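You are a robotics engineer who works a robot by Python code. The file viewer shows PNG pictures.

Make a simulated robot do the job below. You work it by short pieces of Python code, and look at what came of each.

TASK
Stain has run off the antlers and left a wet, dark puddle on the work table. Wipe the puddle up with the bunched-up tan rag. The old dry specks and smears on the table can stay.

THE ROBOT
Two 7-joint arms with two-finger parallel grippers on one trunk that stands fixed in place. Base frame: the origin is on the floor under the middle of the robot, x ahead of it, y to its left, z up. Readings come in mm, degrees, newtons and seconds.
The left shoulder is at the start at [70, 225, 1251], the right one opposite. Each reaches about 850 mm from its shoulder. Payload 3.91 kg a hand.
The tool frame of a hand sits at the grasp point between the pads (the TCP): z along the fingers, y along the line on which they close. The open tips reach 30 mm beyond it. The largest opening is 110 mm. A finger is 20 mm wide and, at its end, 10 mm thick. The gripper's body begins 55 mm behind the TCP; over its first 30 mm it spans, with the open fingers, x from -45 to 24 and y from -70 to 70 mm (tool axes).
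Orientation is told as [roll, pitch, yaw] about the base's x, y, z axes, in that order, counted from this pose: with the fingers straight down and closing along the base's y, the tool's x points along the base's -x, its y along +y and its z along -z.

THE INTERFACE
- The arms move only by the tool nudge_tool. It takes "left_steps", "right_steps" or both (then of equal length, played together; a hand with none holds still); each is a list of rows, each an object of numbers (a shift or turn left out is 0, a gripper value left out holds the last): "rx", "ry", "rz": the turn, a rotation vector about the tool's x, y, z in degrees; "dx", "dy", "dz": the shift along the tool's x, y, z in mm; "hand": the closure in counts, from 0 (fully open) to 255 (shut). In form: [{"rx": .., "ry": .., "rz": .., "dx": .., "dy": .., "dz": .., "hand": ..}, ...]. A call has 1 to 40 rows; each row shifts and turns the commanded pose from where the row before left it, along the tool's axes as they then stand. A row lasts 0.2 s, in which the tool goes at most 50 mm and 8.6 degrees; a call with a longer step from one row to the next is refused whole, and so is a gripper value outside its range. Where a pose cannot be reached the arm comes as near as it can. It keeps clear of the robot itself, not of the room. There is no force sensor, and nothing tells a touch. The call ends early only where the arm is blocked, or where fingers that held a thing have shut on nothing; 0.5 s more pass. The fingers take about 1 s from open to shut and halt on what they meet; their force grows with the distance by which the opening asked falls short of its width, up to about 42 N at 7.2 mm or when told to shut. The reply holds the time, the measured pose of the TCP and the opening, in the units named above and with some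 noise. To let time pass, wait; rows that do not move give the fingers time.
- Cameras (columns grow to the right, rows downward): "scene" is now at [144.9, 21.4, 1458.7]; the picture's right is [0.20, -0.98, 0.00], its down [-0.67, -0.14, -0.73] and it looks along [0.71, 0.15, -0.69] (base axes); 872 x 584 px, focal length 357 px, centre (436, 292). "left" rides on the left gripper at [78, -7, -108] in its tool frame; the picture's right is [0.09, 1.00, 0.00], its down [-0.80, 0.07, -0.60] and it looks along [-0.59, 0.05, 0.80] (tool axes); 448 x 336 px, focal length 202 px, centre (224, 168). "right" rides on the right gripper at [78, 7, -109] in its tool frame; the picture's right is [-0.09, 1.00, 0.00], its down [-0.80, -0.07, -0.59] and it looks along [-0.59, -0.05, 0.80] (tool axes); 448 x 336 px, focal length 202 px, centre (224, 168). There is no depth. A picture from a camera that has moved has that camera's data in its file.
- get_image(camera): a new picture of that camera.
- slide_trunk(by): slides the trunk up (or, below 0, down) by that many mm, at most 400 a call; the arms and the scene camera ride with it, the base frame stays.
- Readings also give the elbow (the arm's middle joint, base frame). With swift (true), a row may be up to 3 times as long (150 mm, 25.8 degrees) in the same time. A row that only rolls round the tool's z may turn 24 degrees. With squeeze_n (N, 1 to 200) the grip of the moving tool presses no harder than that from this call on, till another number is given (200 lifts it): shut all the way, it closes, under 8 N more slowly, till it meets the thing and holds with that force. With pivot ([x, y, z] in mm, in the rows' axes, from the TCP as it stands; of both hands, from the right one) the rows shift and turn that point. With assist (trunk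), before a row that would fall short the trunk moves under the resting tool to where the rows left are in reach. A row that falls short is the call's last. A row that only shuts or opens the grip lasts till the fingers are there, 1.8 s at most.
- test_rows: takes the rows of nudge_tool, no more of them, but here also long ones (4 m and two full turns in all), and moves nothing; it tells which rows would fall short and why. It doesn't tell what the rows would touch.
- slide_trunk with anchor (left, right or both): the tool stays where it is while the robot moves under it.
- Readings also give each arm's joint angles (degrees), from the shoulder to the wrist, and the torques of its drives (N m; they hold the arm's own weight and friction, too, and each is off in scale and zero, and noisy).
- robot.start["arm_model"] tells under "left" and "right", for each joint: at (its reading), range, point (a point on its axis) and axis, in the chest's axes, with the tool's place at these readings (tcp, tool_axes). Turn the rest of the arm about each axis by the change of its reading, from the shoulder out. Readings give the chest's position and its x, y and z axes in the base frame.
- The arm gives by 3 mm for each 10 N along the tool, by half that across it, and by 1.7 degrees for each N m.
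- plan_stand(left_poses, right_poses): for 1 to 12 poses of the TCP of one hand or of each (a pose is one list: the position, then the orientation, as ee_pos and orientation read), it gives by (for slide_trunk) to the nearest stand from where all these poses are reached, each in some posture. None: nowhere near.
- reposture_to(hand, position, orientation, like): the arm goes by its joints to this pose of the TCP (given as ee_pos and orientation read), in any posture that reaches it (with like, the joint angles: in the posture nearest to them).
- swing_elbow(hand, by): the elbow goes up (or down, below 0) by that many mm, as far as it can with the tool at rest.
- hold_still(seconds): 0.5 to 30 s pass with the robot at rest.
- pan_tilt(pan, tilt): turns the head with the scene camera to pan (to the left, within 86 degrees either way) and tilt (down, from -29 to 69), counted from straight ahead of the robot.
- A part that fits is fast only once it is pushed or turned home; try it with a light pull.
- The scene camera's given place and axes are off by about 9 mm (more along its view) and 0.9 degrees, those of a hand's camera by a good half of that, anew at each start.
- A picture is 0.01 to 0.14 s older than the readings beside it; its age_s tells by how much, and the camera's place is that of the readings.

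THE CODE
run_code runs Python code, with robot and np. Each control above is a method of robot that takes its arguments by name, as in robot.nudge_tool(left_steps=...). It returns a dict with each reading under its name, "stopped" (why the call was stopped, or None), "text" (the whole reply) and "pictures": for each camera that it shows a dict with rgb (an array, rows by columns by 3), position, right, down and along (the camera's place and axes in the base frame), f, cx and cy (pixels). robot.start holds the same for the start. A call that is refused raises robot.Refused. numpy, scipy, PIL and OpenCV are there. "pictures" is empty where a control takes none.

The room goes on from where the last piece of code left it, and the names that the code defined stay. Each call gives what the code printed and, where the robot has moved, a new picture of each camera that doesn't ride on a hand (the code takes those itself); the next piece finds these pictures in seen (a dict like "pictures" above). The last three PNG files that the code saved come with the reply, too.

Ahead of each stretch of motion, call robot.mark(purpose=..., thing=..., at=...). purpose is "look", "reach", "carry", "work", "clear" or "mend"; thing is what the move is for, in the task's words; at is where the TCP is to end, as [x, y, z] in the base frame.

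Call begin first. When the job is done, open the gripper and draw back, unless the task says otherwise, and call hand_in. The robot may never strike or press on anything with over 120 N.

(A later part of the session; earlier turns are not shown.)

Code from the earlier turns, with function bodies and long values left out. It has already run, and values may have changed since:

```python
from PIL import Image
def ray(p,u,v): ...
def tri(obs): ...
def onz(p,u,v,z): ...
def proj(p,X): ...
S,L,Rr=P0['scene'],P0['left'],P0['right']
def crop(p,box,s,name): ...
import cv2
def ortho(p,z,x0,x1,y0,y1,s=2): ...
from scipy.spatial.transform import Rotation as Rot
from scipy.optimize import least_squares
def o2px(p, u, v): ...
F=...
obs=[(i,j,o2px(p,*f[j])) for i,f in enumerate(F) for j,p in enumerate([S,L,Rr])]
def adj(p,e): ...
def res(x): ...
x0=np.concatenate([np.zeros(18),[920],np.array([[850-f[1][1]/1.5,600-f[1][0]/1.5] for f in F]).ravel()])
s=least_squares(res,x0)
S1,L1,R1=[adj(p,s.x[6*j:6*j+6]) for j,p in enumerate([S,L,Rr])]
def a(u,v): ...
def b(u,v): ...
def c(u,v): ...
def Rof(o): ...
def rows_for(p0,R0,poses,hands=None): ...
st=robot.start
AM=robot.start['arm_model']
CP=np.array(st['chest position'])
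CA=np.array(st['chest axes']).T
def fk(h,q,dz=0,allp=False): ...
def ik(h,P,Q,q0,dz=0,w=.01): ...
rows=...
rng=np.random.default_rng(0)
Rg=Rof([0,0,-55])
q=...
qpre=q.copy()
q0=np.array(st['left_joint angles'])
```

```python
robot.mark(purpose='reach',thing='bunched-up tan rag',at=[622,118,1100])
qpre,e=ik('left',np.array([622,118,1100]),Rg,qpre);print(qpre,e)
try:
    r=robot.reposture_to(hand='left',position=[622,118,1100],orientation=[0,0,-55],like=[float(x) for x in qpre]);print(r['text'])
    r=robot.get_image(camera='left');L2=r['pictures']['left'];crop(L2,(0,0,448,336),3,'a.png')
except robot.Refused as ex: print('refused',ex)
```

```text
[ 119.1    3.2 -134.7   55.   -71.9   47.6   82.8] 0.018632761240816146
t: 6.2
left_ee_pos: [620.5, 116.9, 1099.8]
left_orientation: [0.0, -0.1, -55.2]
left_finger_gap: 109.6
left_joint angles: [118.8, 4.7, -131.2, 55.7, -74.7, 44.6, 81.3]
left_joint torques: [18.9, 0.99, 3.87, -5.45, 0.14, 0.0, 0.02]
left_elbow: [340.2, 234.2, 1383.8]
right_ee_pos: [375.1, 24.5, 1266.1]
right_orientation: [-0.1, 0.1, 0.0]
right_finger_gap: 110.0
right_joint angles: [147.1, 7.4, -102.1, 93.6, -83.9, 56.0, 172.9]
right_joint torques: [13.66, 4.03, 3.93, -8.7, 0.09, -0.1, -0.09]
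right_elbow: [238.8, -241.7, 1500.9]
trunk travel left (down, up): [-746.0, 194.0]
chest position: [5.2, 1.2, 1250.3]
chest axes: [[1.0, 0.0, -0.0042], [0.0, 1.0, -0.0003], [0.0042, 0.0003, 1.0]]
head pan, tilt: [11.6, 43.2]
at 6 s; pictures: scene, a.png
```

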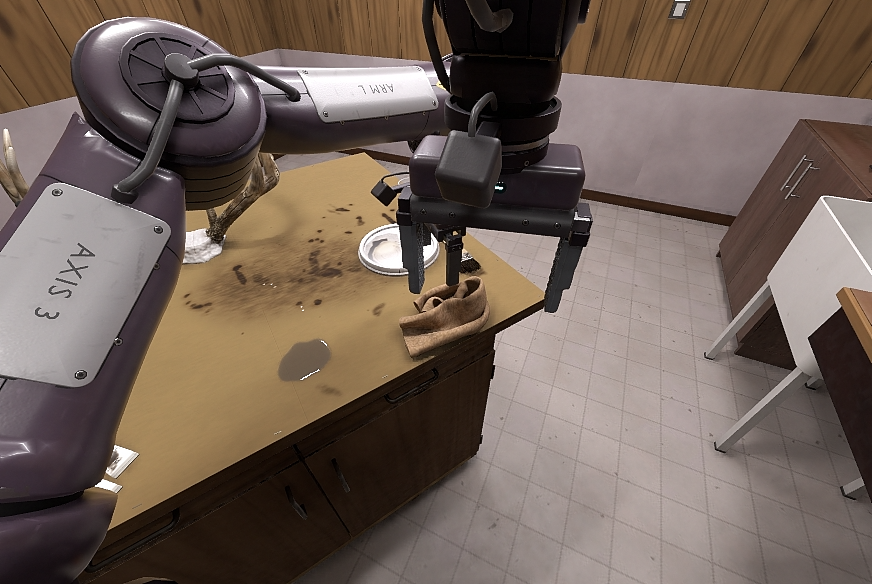

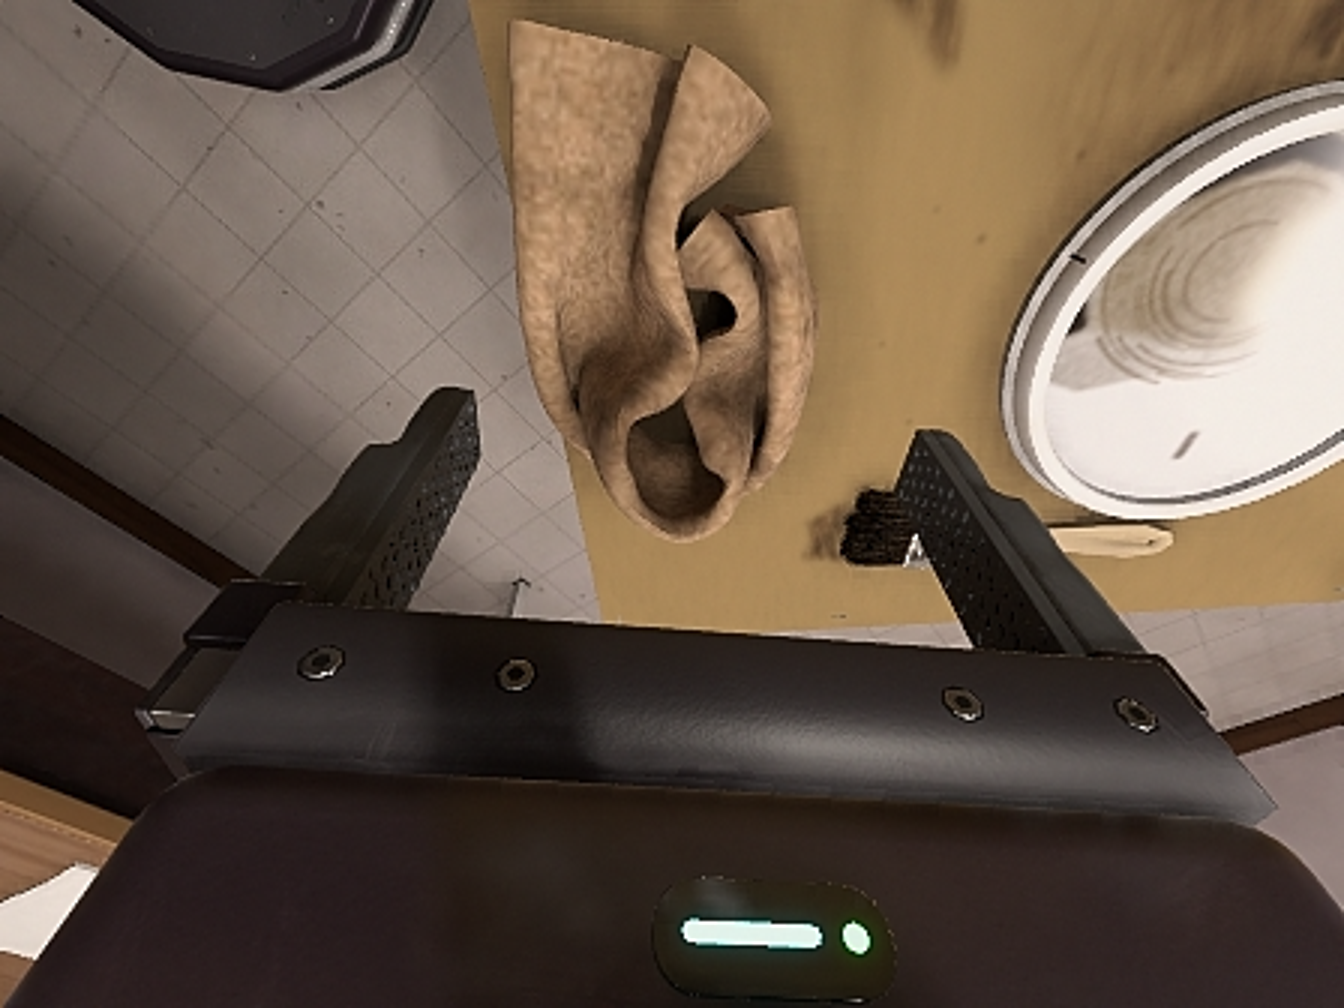

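```python
S2=seen['scene']
def adjm(p,e): # error in the camera's own axes
    B=np.stack([p['right'],p['down'],p['along']],1);q=dict(p)
    q['position']=p['position']+B@e[:3]
    B2=B@Rot.from_rotvec(np.radians(e[3:])).as_matrix()
    q['right'],q['down'],q['along']=B2.T
    return q
print(onz(L2,981/3,239/3,921),onz(L2,838/3,616/3,921),onz(S1,997/2,521/2,921),onz(R1,215+680/8,115+580/8,921),onz(S1,380+203/8,255+245/8,921))
views={'S':(S,0),'L':(L,1),'R':(Rr,2),'L2':(L2,1)}
aa=lambda u,v:np.array([380+u/8,255+v/8]);bb=lambda u,v:np.array([u/8,110+v/8]);cc=lambda u,v:np.array([215+u/8,115+v/8]);dd=lambda u,v:np.array([u/3,v/3])
feats=[(True,{n:o2px(views[n][0],*f[j]) for j,n in enumerate('SLR')}) for f in F]
feats+=[(False,dict(S=aa(262,815),L=bb(400,115),R=cc(535,115),L2=dd(511,21))),
(False,dict(S=aa(165,545),L=bb(590,372),R=cc(660,298),L2=dd(691,45))),
(False,dict(S=aa(277,372),L=bb(590,565),R=cc(603,470),L2=dd(788,207))),
(False,dict(S=aa(165,130),R=cc(735,665),L2=dd(1078,259))),
(True,dict(S=np.array([997,521])/2,L2=dd(838,616))),
(True,dict(S=aa(203,245),R=cc(680,580),L2=dd(981,239)))]
def BA():
    X0=np.array([tri([(views[n][0],*uv) for n,uv in f.items()])[0] for _,f in feats])
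    def res(x):
        cams={n:adjm(p,x[6*j:6*j+6]) for n,(p,j) in views.items()};z=x[18];pts=x[19:].reshape(-1,3);r=[]
        for i,(t,f) in enumerate(feats):
            for n,uv in f.items(): r.append((proj(cams[n],pts[i])-uv)/(.4 if t else .8))
            if t:r.append([(pts[i,2]-z)/.2])
        sg=np.array([5,5,8]+[.55]*3+([3,3,4]+[.3]*3)*2)
        return np.concatenate(r+[x[:18]/sg])
    s=least_squares(res,np.concatenate([np.zeros(18),[920],X0.ravel()]),loss='soft_l1')
    print(s.x[:18].reshape(3,6),s.x[18],s.cost,np.sqrt(np.linalg.inv(s.jac.T@s.jac)[18,18]))
    return s.x[:18].reshape(3,6),s.x[18],s.x[19:].reshape(-1,3)
E,ZT,PTS=BA();print(PTS)
L2a=adjm(L2,E[1])
Image.fromarray(ortho(L2a,955,490,760,-20,250,4)).save('a.png')
Image.fromarray(ortho(L2a,935,490,760,-20,250,4)).save('b.png')
crop(L2,(150,0,300,200),6,'c.png')
```

```text
[718.2 215.  921. ] [854.6  14.2 921. ] [854.   15.3 921. ] [719.2 217.6 921. ] [718.4 217.4 921. ]
[[  0.4   2.1 -17.6   0.6  -0.4   0.2]
 [ -0.    1.7  -2.8   0.1   0.   -0.3]
 [  0.8  -1.3   5.    0.2  -0.4   0.1]] 919.2756971259481 10.254512441236564 5.249502188675918
[[629.6 390.2 919.3]
 [515.2 499.6 919.3]
 [618.2 428.3 919.3]
 [609.3 418.6 919.3]
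 [600.2 410.6 919.3]
 [661.3 539.9 919.3]
 [664.3 522.9 919.3]
 [657.2 509.9 919.3]
 [473.9 185.6 919.3]
 [339.  321.7 919.3]
 [428.  271.4 919.3]
 [519.2 147.2 930.6]
 [573.6 184.  953.2]
 [632.6 170.3 960.6]
 [751.4 236.8 933.9]
 [858.4  13.1 919.3]
 [719.6 216.4 919.3]]
at 6 s; pictures: a.png, b.png, c.png
```

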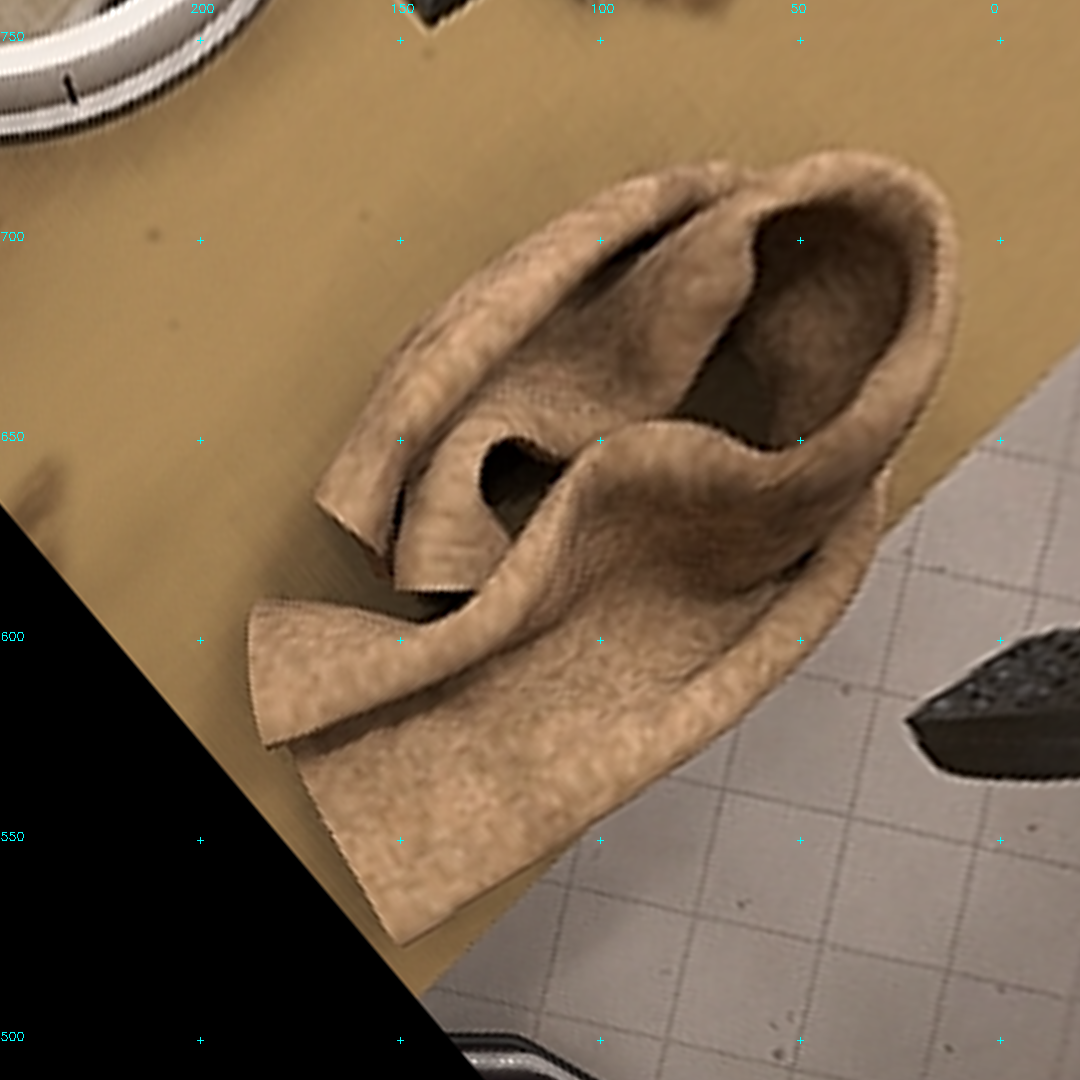

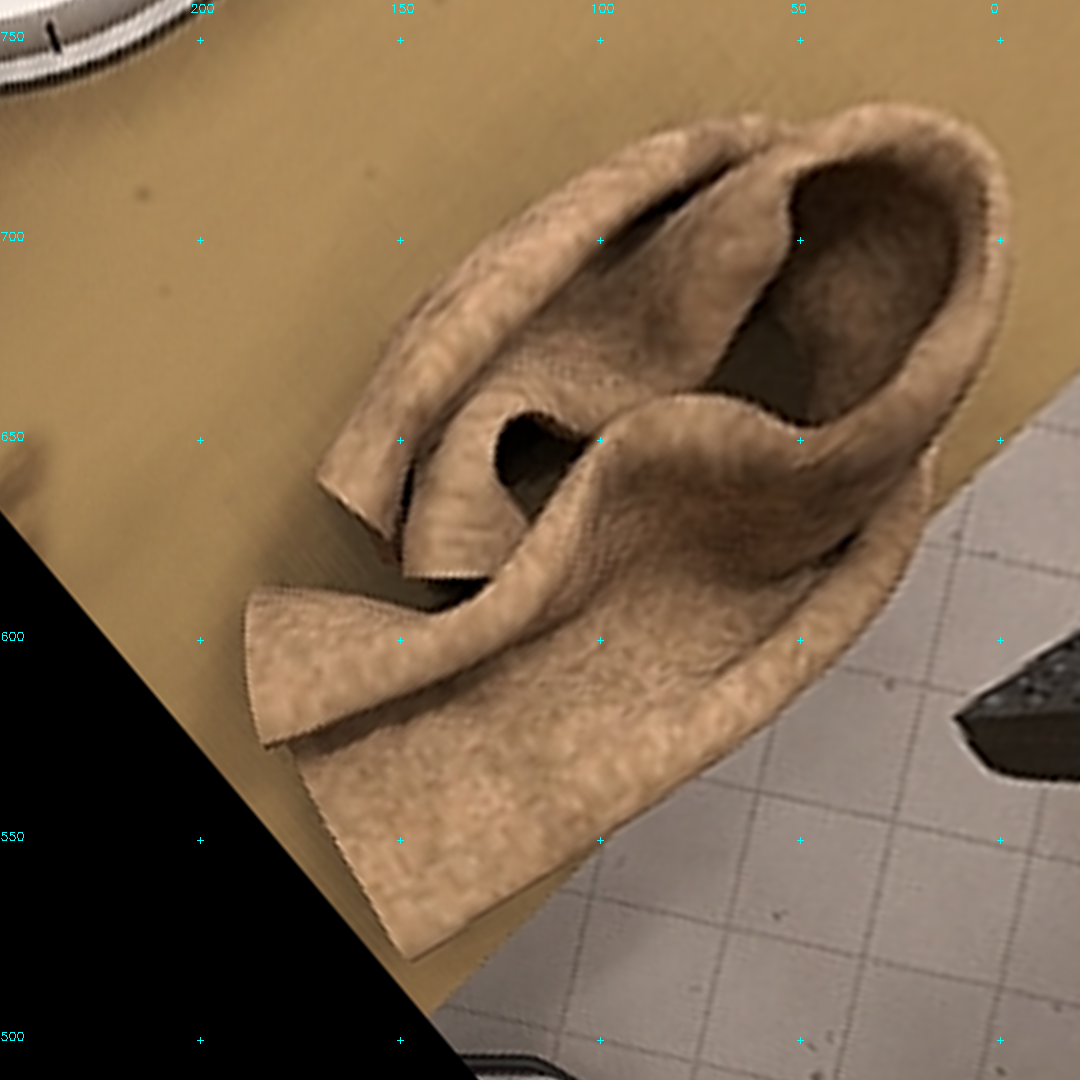

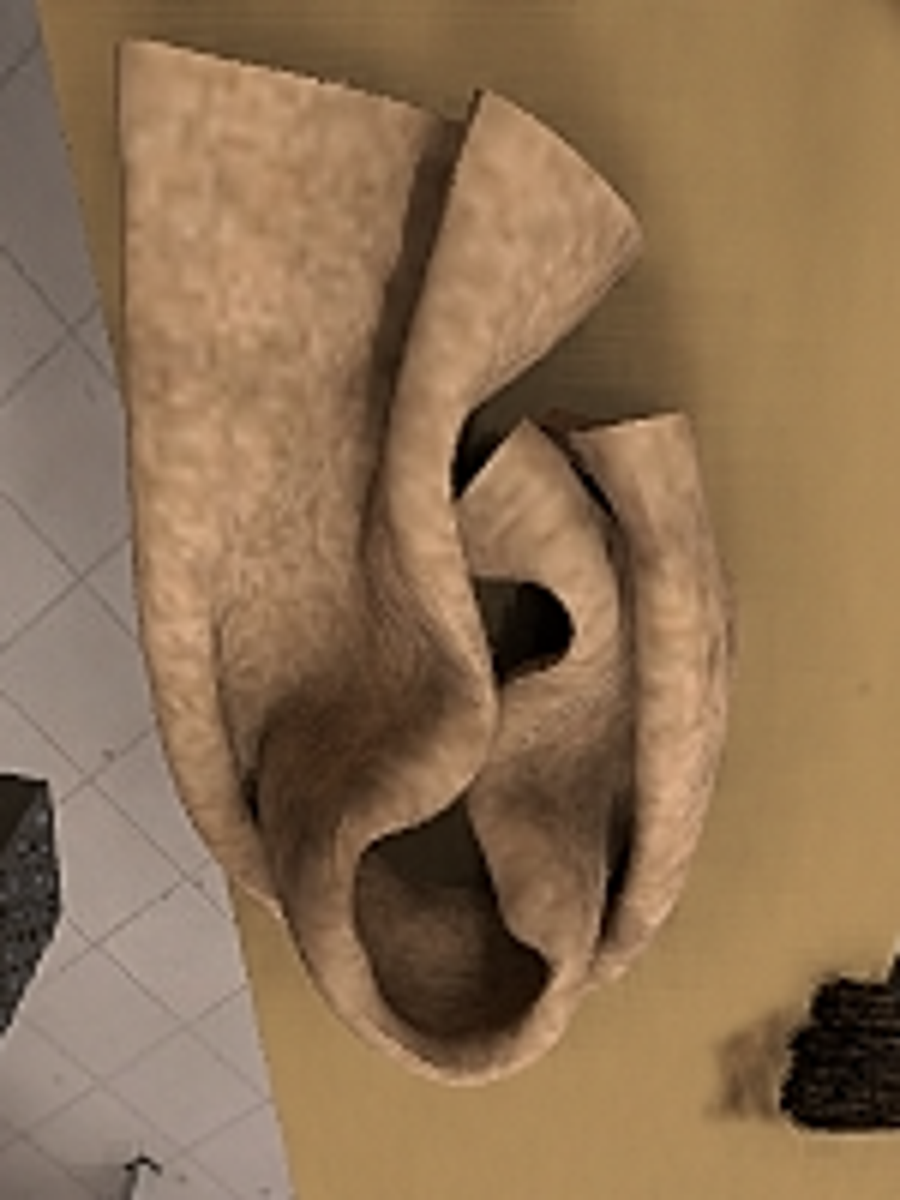

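```python
Sa,La,Ra=adjm(S,E[0]),adjm(L,E[1]),adjm(Rr,E[2])
im=np.array(Image.open('c.png')).copy()
for k,(u,v) in enumerate([(460,610),(580,590),(690,550),(820,480),(400,440),(520,372),(600,345),(400,295),(480,250),(580,215),(440,338)]):
    pts=[]
    for z in range(920,991,10):
        X=onz(Sa,*aa(u,v),z);px=(proj(L2a,X)-[150,0])*6;pts.append(px)
        cv2.circle(im,tuple(px.astype(int)),3,(0,255,255) if z!=950 else (255,0,0),-1)
    cv2.polylines(im,[np.array(pts).astype(np.int32)],False,(0,255,0),1)
    cv2.putText(im,str(k),tuple(pts[0].astype(int)),0,.6,(255,255,255),2)
Image.fromarray(im).save('a.png')
```

```text
at 6 s; pictures: a.png
```

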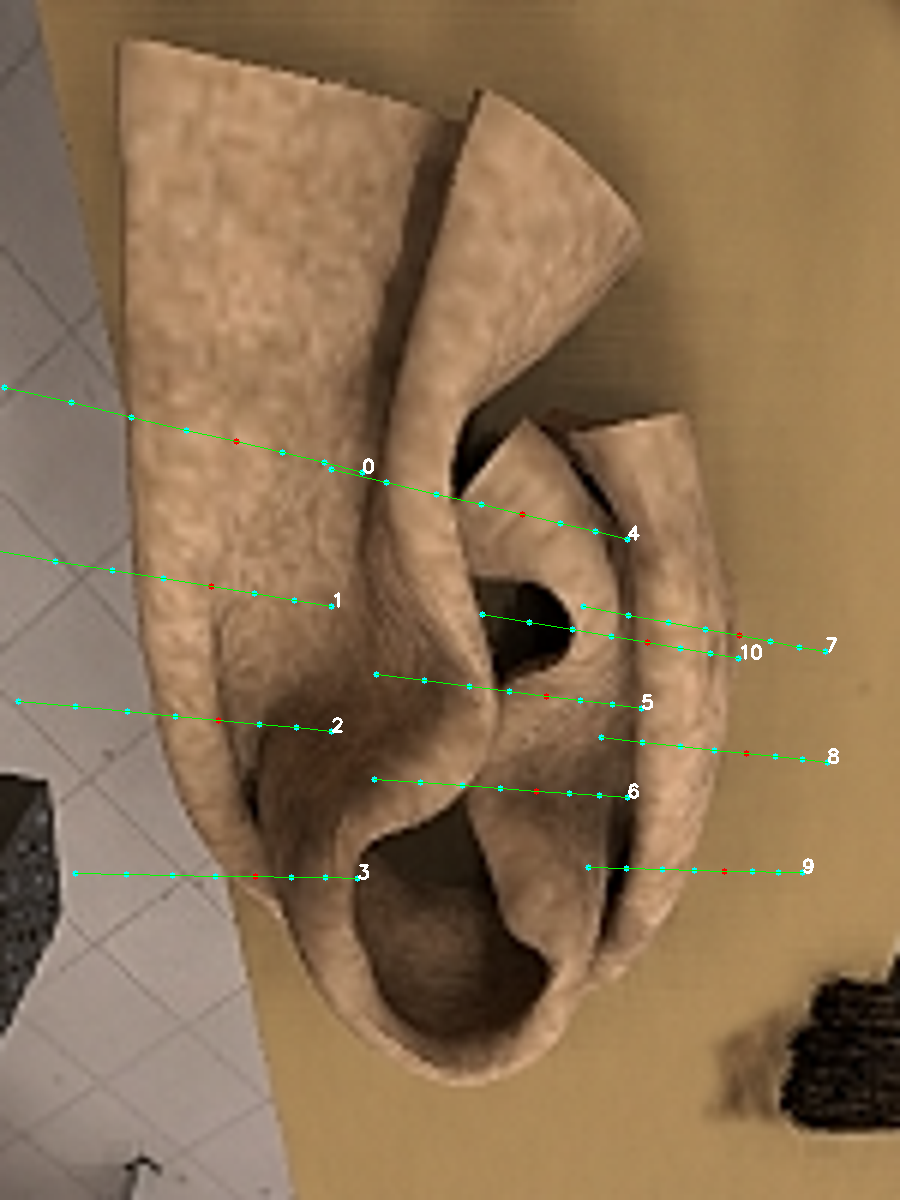

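```python
from scipy.interpolate import PchipInterpolator
cur=dict(p=np.array([622,118,1100.]),R=Rof([0,0,-55]))
def path(wps,speed=120,ease=True):
    W=np.vstack([cur['p']]+[np.array(w,float) for w in wps])
    s=np.r_[0,np.cumsum(np.linalg.norm(np.diff(W,axis=0),axis=1))]
    f=PchipInterpolator(s,W,axis=0);D=f(np.linspace(0,s[-1],600))
    l=np.r_[0,np.cumsum(np.linalg.norm(np.diff(D,axis=0),axis=1))]
    n=max(2,int(np.ceil(l[-1]/(speed*.2)))+(1 if ease else 0))
    w=np.ones(n)
    if ease and n>2:w[0]=w[-1]=.5
    t=np.cumsum(w)/w.sum()*l[-1]
    return np.stack([np.interp(t,l,D[:,k]) for k in range(3)],1)
def show(r):
    print('t',r['t'],'stopped',r['stopped'],'pos',r['left_ee_pos'],r['left_orientation'],'gap',r['left_finger_gap'],'\n q',r['left_joint angles'],'tau',r['left_joint torques'],'chest',r['chest position'])
def play(P,R=None,hands=None,test=False,**kw):
    R=cur['R'] if R is None else R
    rv=Rot.from_matrix(cur['R'].T@R).as_rotvec();n=len(P)
    poses=[(P[i],cur['R']@Rot.from_rotvec(rv*(i+1)/n).as_matrix()) for i in range(n)]
    rows=rows_for(cur['p'],cur['R'],poses,hands)
    if test:
        print(robot.test_rows(left_steps=rows)['text']);return
    r=robot.nudge_tool(left_steps=rows,**kw)
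    cur['p']=np.array(P[-1],float);cur['R']=R;show(r);return r
def look(name='a.png',cam='left',s=3):
    p=robot.get_image(camera=cam)['pictures'][cam];crop(p,(0,0,448,336),s,name);return p
robot.mark(purpose='reach',thing='bunched-up tan rag',at=[639,113,963])
r=play(path([[639,113,1020],[639,113,977]],100))
L3=look();R3=robot.get_image(camera='right')['pictures']['right'];crop(R3,(200,100,340,230),7,'b.png')
```

```text
t 8.7 stopped None pos [641.9, 114.1, 978.6] [0.0, -0.1, -55.2] gap 109.6 
 q [103.6, 2.4, -131.7, 47.9, -66.3, 36.9, 83.3] tau [19.91, -0.46, 3.3, -5.24, -0.07, 0.17, -0.06] chest [5.6, 1.2, 1250.3]
at 9 s; pictures: scene, a.png, b.png
```

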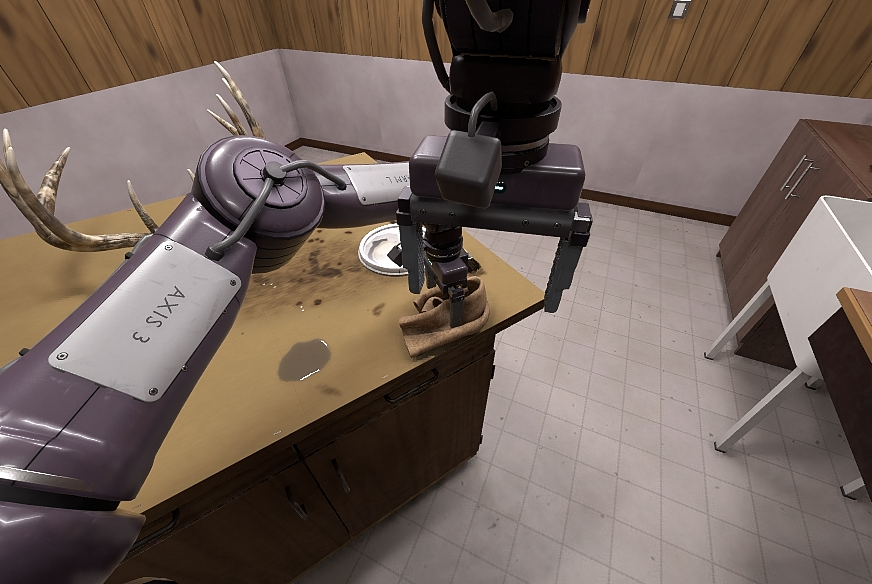

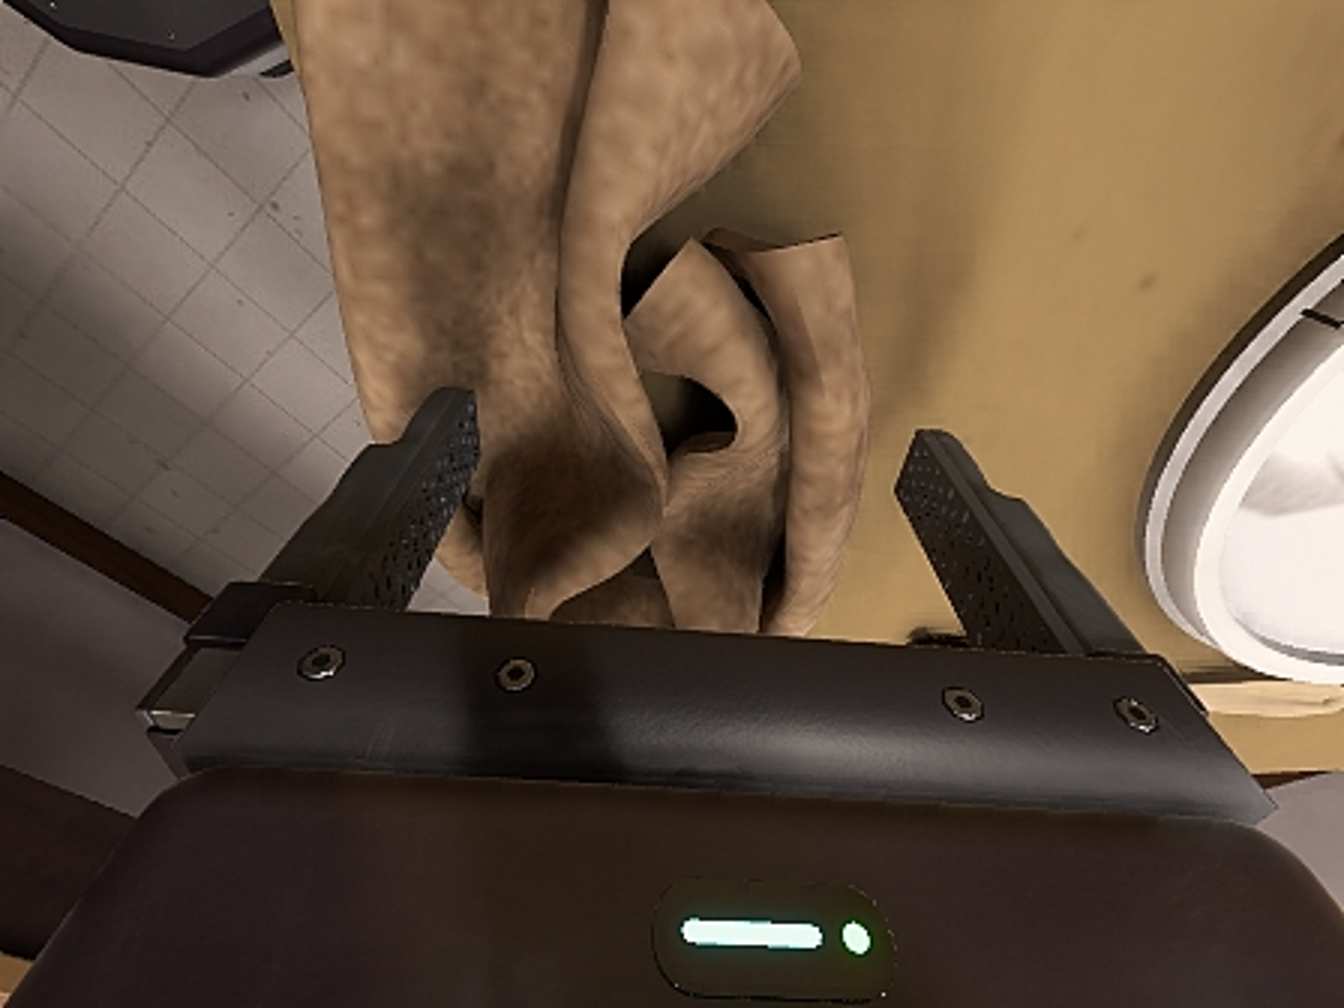

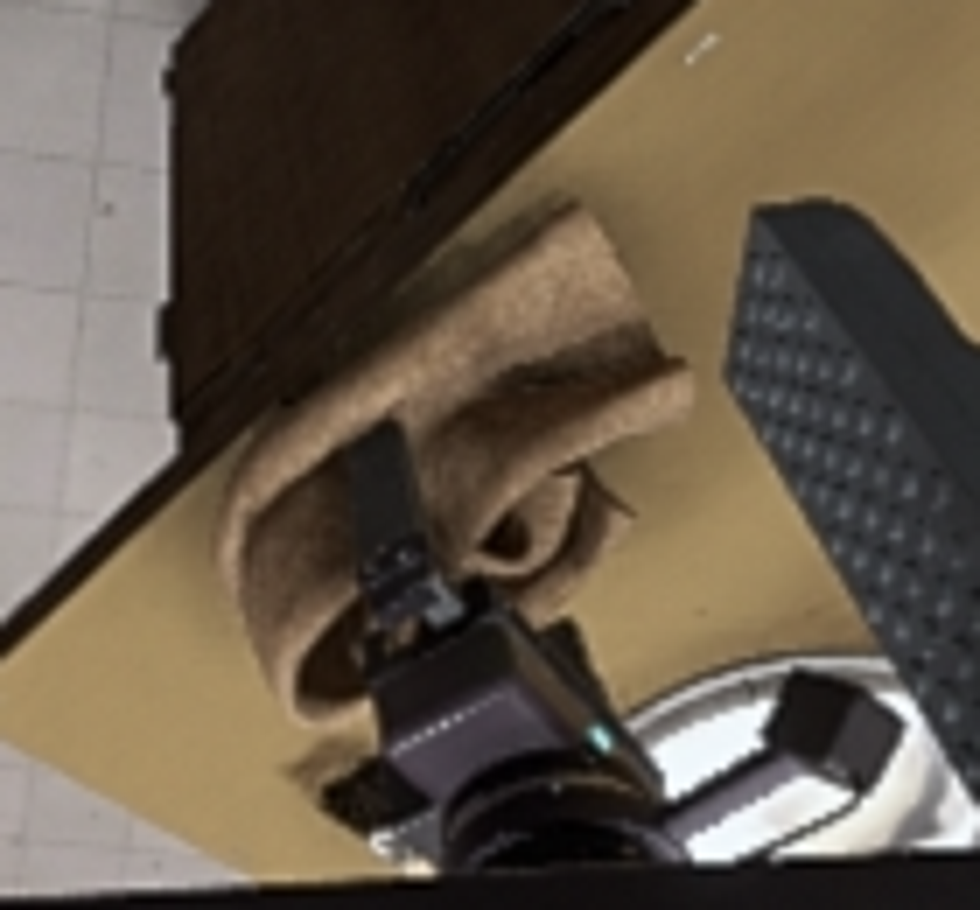

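```python
def blob(p,uv,r=4,dark=True):
    g=cv2.GaussianBlur(p['rgb'].astype(np.float32).mean(2),(0,0),.7);u,v=int(uv[0]),int(uv[1])
    w=g[v-r:v+r+1,u-r:u+r+1];w=(np.median(w)-w)*(1 if dark else -1);w=np.clip(w-.5*w.max(),0,None)
    yy,xx=np.mgrid[v-r:v+r+1,u-r:u+r+1];return np.array([(w*xx).sum()/w.sum()+.5,(w*yy).sum()/w.sum()+.5])
views['L3']=(L3,1)
feats[16][1]['L2']=blob(L2,dd(981,239));feats[16][1]['L3']=blob(L3,dd(1146,282),6)
print(feats[16][1]['L2']*3,feats[16][1]['L3']*3)
feats[14][1]['L3']=dd(1325,319)
feats.append((True,dict(L2=blob(L2,dd(937,208),3),L3=blob(L3,dd(1078,234),4))))
feats.append((False,dict(L2=np.array([150+682/6,413/6]),L3=dd(843,235))))
feats.append((False,dict(L2=np.array([150+526/6,419/6]),L3=dd(693,238))))
E,ZT,PTS=BA();print(PTS[11:])
L3a=adjm(L3,E[1]);Rm=Rof(r['left_orientation'])
for y in(-55,55):
    for x in (10,-10): print(proj(L3a,r['left_ee_pos']+Rm@[x,y,30])*3,proj(L3,r['left_ee_pos']+Rm@[x,y,30])*3)
```

```text
[981.6 239.1] [1147.6  282.4]
[[ -1.    1.4 -17.    0.7  -0.4   0.3]
 [ -5.1  -0.2  -7.4  -0.2   0.1  -0.3]
 [  1.8  -1.6   2.7   0.2  -0.3   0.2]] 928.0165782252095 13.897662275524947 4.556402822799783
[[514.6 147.1 938.6]
 [568.  183.2 961.3]
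 [625.7 169.9 968.9]
 [741.3 234.7 943.8]
 [848.5  15.1 928. ]
 [711.6 215.1 928. ]
 [686.7 209.4 928. ]
 [623.6 171.5 981. ]
 [610.8 149.1 943.5]]
[480.8 376.6] [450.8 372.8]
[487.8 444.7] [460.7 444.5]
[907.1 413.1] [899.2 409.1]
[884.1 476.3] [876.1 475.6]
at 9 s; pictures: none, as the robot has not moved
```

```python
crop(L3,(130,115,180,165),16,'a.png');crop(L3,(285,130,335,180),16,'b.png')
im=Image.new('RGB',(1600,800));
for k,bx in enumerate([(115,130,165,180),(290,115,340,165)]): im.paste(Image.fromarray(Rr['rgb']).crop(bx).resize((800,800),Image.BICUBIC),(800*k,0))
im.save('c.png')
for p in (L2,L3):print({k:(np.round(v,4).tolist()) for k,v in p.items() if k!='rgb'})
for i in range(4):
    g=robot.get_image(camera='left');print(g['left_ee_pos'],g['left_orientation'],g['pictures']['left']['position'],g['left_joint torques'])
```

```text
{'position': [570.9, 177.9, 1206.4], 'right': [0.768, 0.6405, -0.0004], 'down': [0.5141, -0.6161, 0.5968], 'along': [0.382, -0.4585, -0.8023], 'f': 201.7, 'cx': 224.0, 'cy': 168.0, 'age_s': 0.099}
{'position': [592.6, 171.8, 1083.7], 'right': [0.7678, 0.6407, -0.0003], 'down': [0.5146, -0.6164, 0.5959], 'along': [0.3816, -0.4578, -0.803], 'f': 201.7, 'cx': 224.0, 'cy': 168.0, 'age_s': 0.099}
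Traceback (most recent call last):
  File "code12", line 8, in <module>
    g=robot.get_image(camera='left');print(g['left_ee_pos'],g['left_orientation'],g['pictures']['left']['position'],g['left_joint torques'])
                                           ~^^^^^^^^^^^^^^^
KeyError: 'left_ee_pos'
at 9 s; pictures: a.png, b.png, c.png
```

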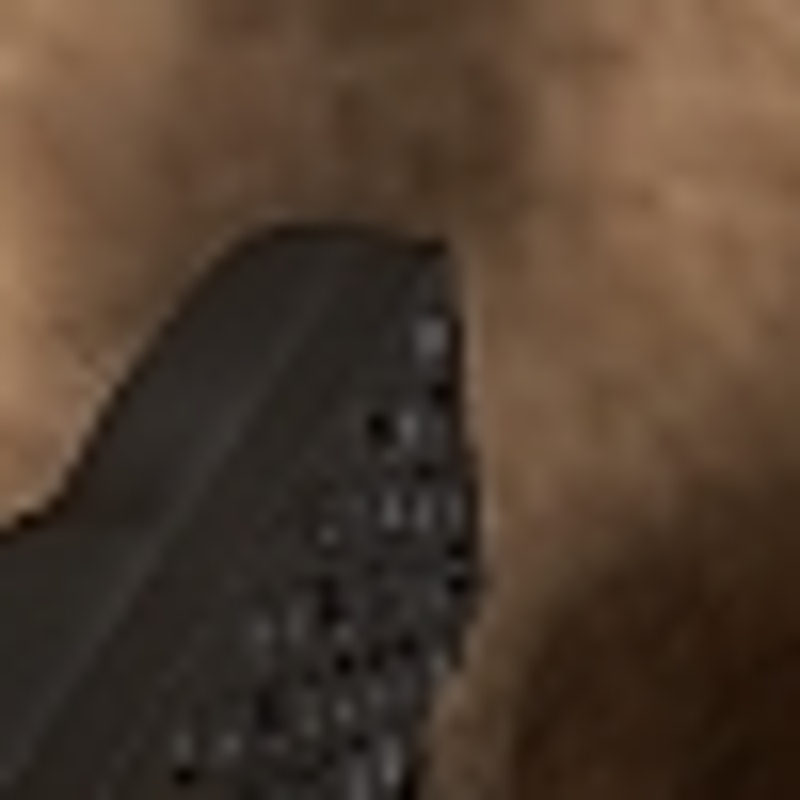

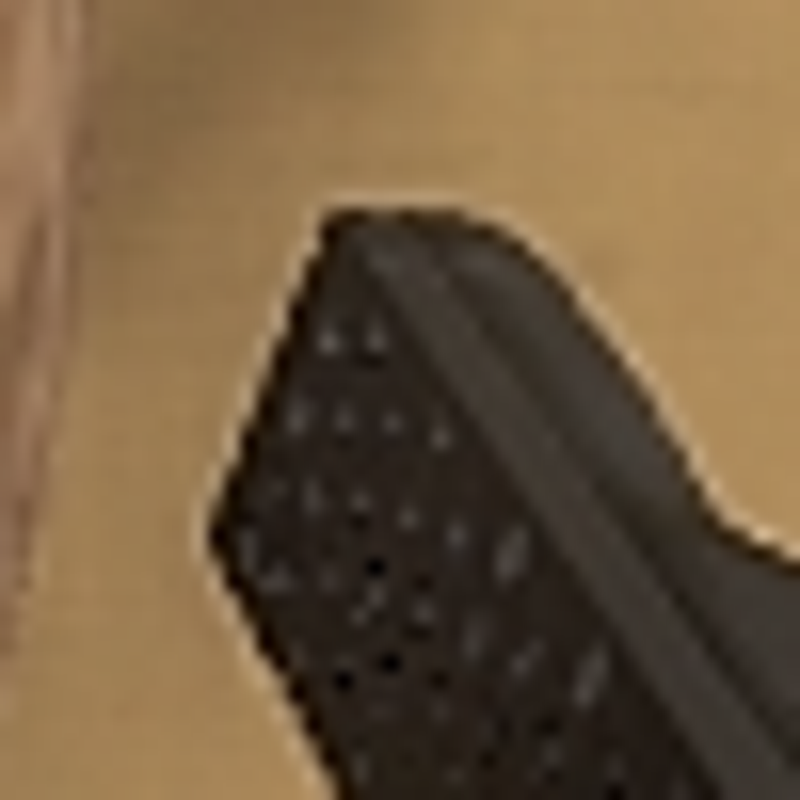

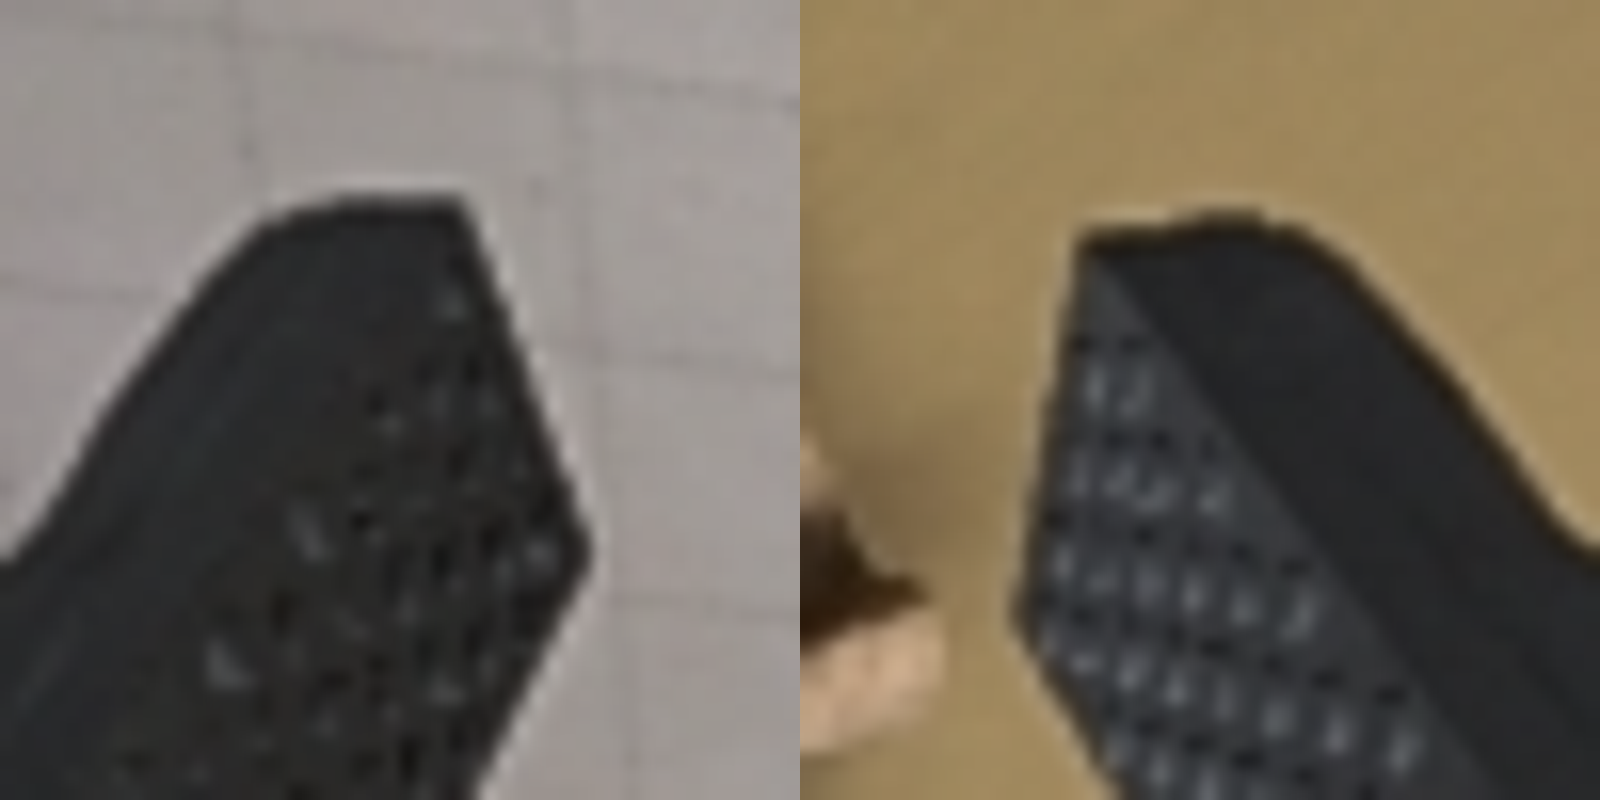

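```python
def toolcam(p,o,pos):
    R=Rof(o);return dict(position=np.array(pos,float),right=R.T@p['right'],down=R.T@p['down'],along=R.T@p['along'],f=p['f'],cx=p['cx'],cy=p['cy'])
TL=toolcam(L3,r['left_orientation'],[78,-7,-108]);TR=toolcam(Rr,st['right_orientation'],[78,7,-109])
tipsL=[((1,-1),(130+452/16,115+238/16)),((-1,-1),(130+488/16,115+595/16)),((1,1),(285+326/16,130+208/16)),((-1,1),(285+207/16,130+535/16))]
tipsR=[((1,-1),(115+466/16,130+197/16)),((-1,-1),(115+597/16,130+550/16)),((1,1),(290+277/16,115+233/16)),((-1,1),(290+210/16,115+620/16))]
feats[14][1].pop('L3');feats=feats[:18]
def BA():
    X0=np.array([tri([(views[n][0],*uv) for n,uv in f.items()])[0] for _,f in feats]);nv=len(views)
    def res(x):
        pe=x[21:21+6*nv].reshape(-1,6)
        cams={n:adjm(p,x[6*j:6*j+6]+pe[k]) for k,(n,(p,j)) in enumerate(views.items())};z=x[18];pts=x[21+6*nv:].reshape(-1,3);r=[]
        for i,(t,f) in enumerate(feats):
            for n,uv in f.items(): r.append((proj(cams[n],pts[i])-uv)/(.4 if t else .8))
            if t:r.append([(pts[i,2]-z)/.2])
        for T,tp,j,g in((TL,tipsL,1,54.8),(TR,tipsR,2,55)):
            c_=adjm(T,x[6*j:6*j+6])
            for (sx,sy),uv in tp:r.append((proj(c_,[sx*x[19],sy*g,x[20]])-uv)/.6)
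        r.append([(x[19]-10)/1,(x[20]-30)/1]);r.append((pe/[.5,.5,.5,.05,.05,.05]).ravel())
        sg=np.array([5,5,9]+[.55]*3+([3,3,5]+[.3]*3)*2)
        return np.concatenate(r+[x[:18]/sg])
    s=least_squares(res,np.concatenate([np.zeros(18),[920,10,30],np.zeros(6*nv),X0.ravel()]))
    print(s.x[:18].reshape(3,6),s.x[18:21],s.cost,np.sqrt(np.linalg.inv(s.jac.T@s.jac)[18,18]))
    return s.x[:18].reshape(3,6),s.x[18],s.x[21+6*nv:].reshape(-1,3)
E,ZT,PTS=BA();print(PTS)
```

```text
[[ 3.4  4.3 -8.1  0.4 -0.6  0.2]
 [-5.4 -2.5  2.1  0.1 -0.1 -0.4]
 [-0.7 -3.9 16.   0.4 -0.1  0.1]] [918.2   9.4  28.9] 25.393509175494664 1.7529515838002736
[[624.6 384.2 918.2]
 [512.2 492.  918.2]
 [613.4 421.8 918.2]
 [604.6 412.2 918.2]
 [595.8 404.3 918.2]
 [655.5 531.6 918.2]
 [658.5 514.8 918.2]
 [651.5 502.1 918.2]
 [471.8 182.5 918.3]
 [339.1 316.6 918.2]
 [426.6 267.  918.2]
 [515.8 144.8 930.2]
 [569.3 180.9 952.3]
 [627.  167.5 959.4]
 [742.3 232.3 933.9]
 [848.1  13.3 918.2]
 [712.3 212.6 918.2]
 [687.4 206.9 918.2]]
at 9 s; pictures: none, as the robot has not moved
```

```python
r=play(path([[637.5,112,962]],50))
L4=look();R4=robot.get_image(camera='right')['pictures']['right'];crop(R4,(200,100,340,230),7,'b.png')
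def tcp(p,R=None): return p['position']-(cur['R'] if R is None else R)@np.array([78,-7,-108.])
print(tcp(L2),tcp(L3),tcp(L4))
```

```text
t 9.6 stopped None pos [638.9, 111.4, 961.6] [0.0, -0.1, -55.3] gap 109.6 
 q [101.9, 2.6, -131.1, 48.3, -65.3, 35.1, 84.0] tau [20.33, 0.14, 3.7, -4.73, 0.12, 0.02, 0.0] chest [5.7, 1.3, 1250.3]
[ 621.4  118.  1098.4] [643.1 111.9 975.7] [639.1 111.7 959.2]
at 10 s; pictures: scene, a.png, b.png
```

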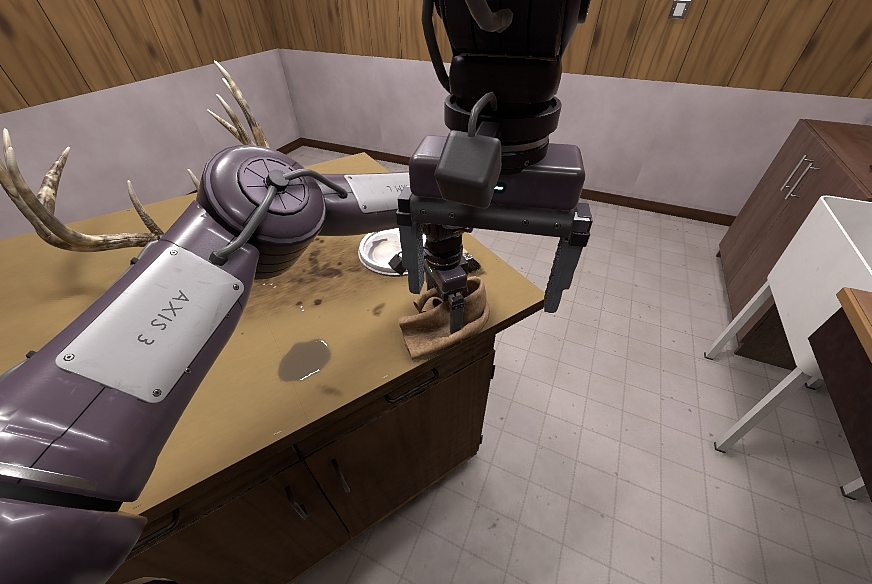

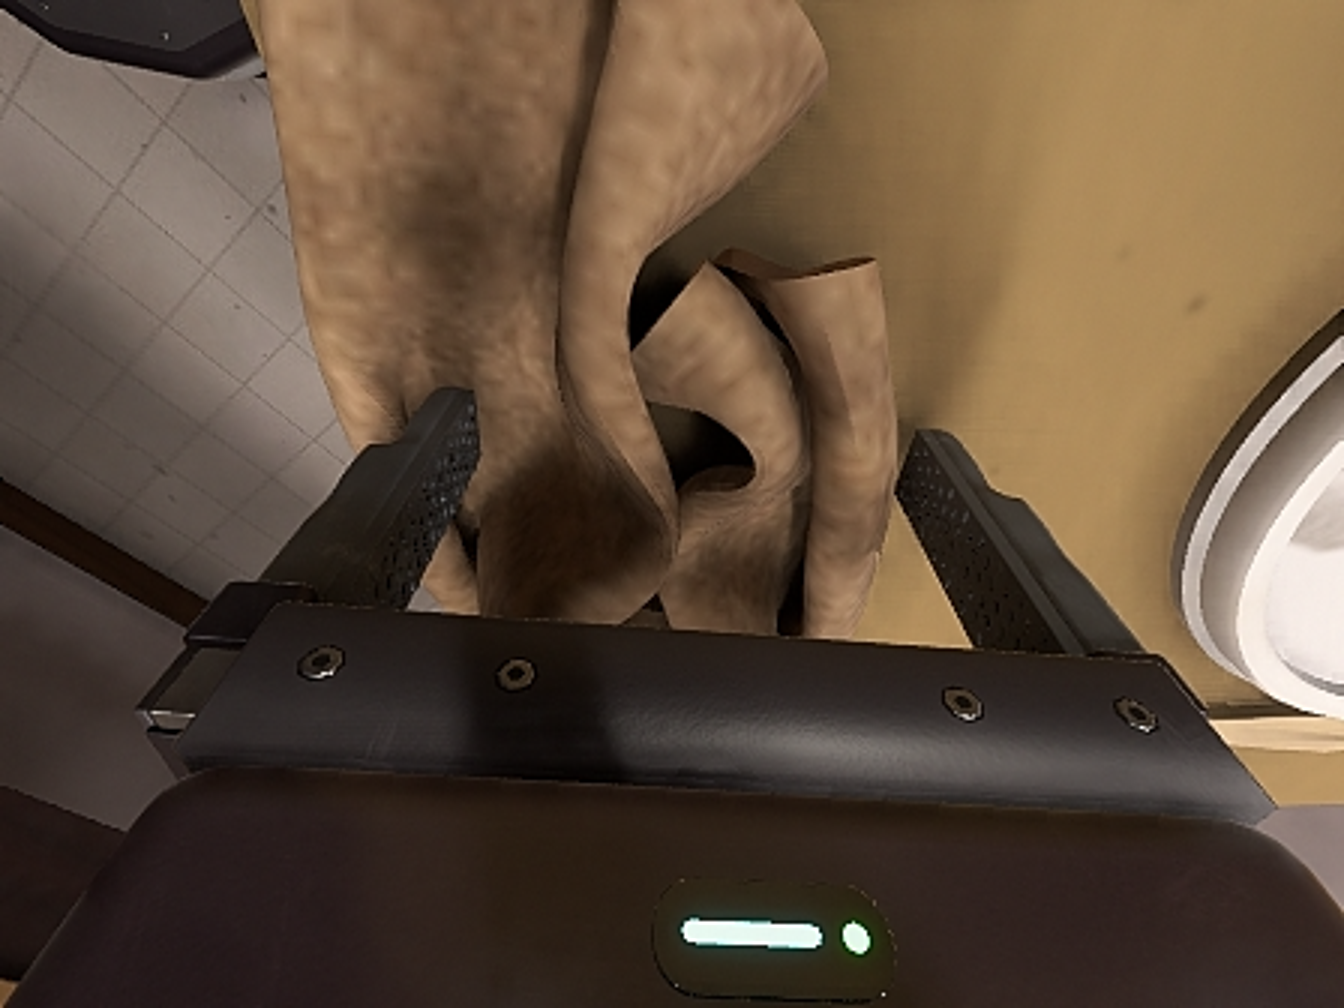

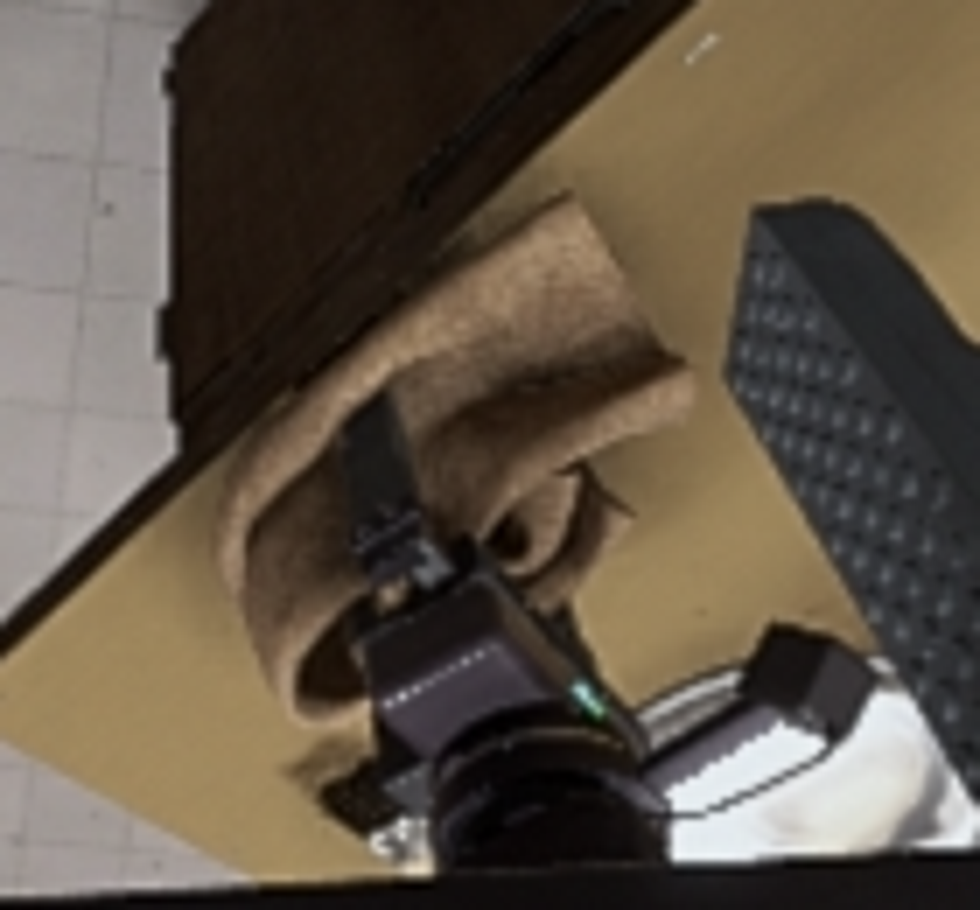

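```python
r=robot.nudge_tool(left_steps=[{'hand':255}],squeeze_n=30);show(r)
L5=look();R5=robot.get_image(camera='right')['pictures']['right'];crop(R5,(200,100,340,230),7,'b.png')
```

```text
t 13.8 stopped None pos [638.4, 111.2, 963.2] [-0.3, -0.2, -55.2] gap 14.8 
 q [101.8, 2.7, -131.0, 48.0, -65.5, 35.3, 83.7] tau [18.59, 0.45, 3.15, -4.06, 0.07, 0.08, -0.03] chest [5.2, 1.0, 1250.3]
at 14 s; pictures: scene, a.png, b.png
```

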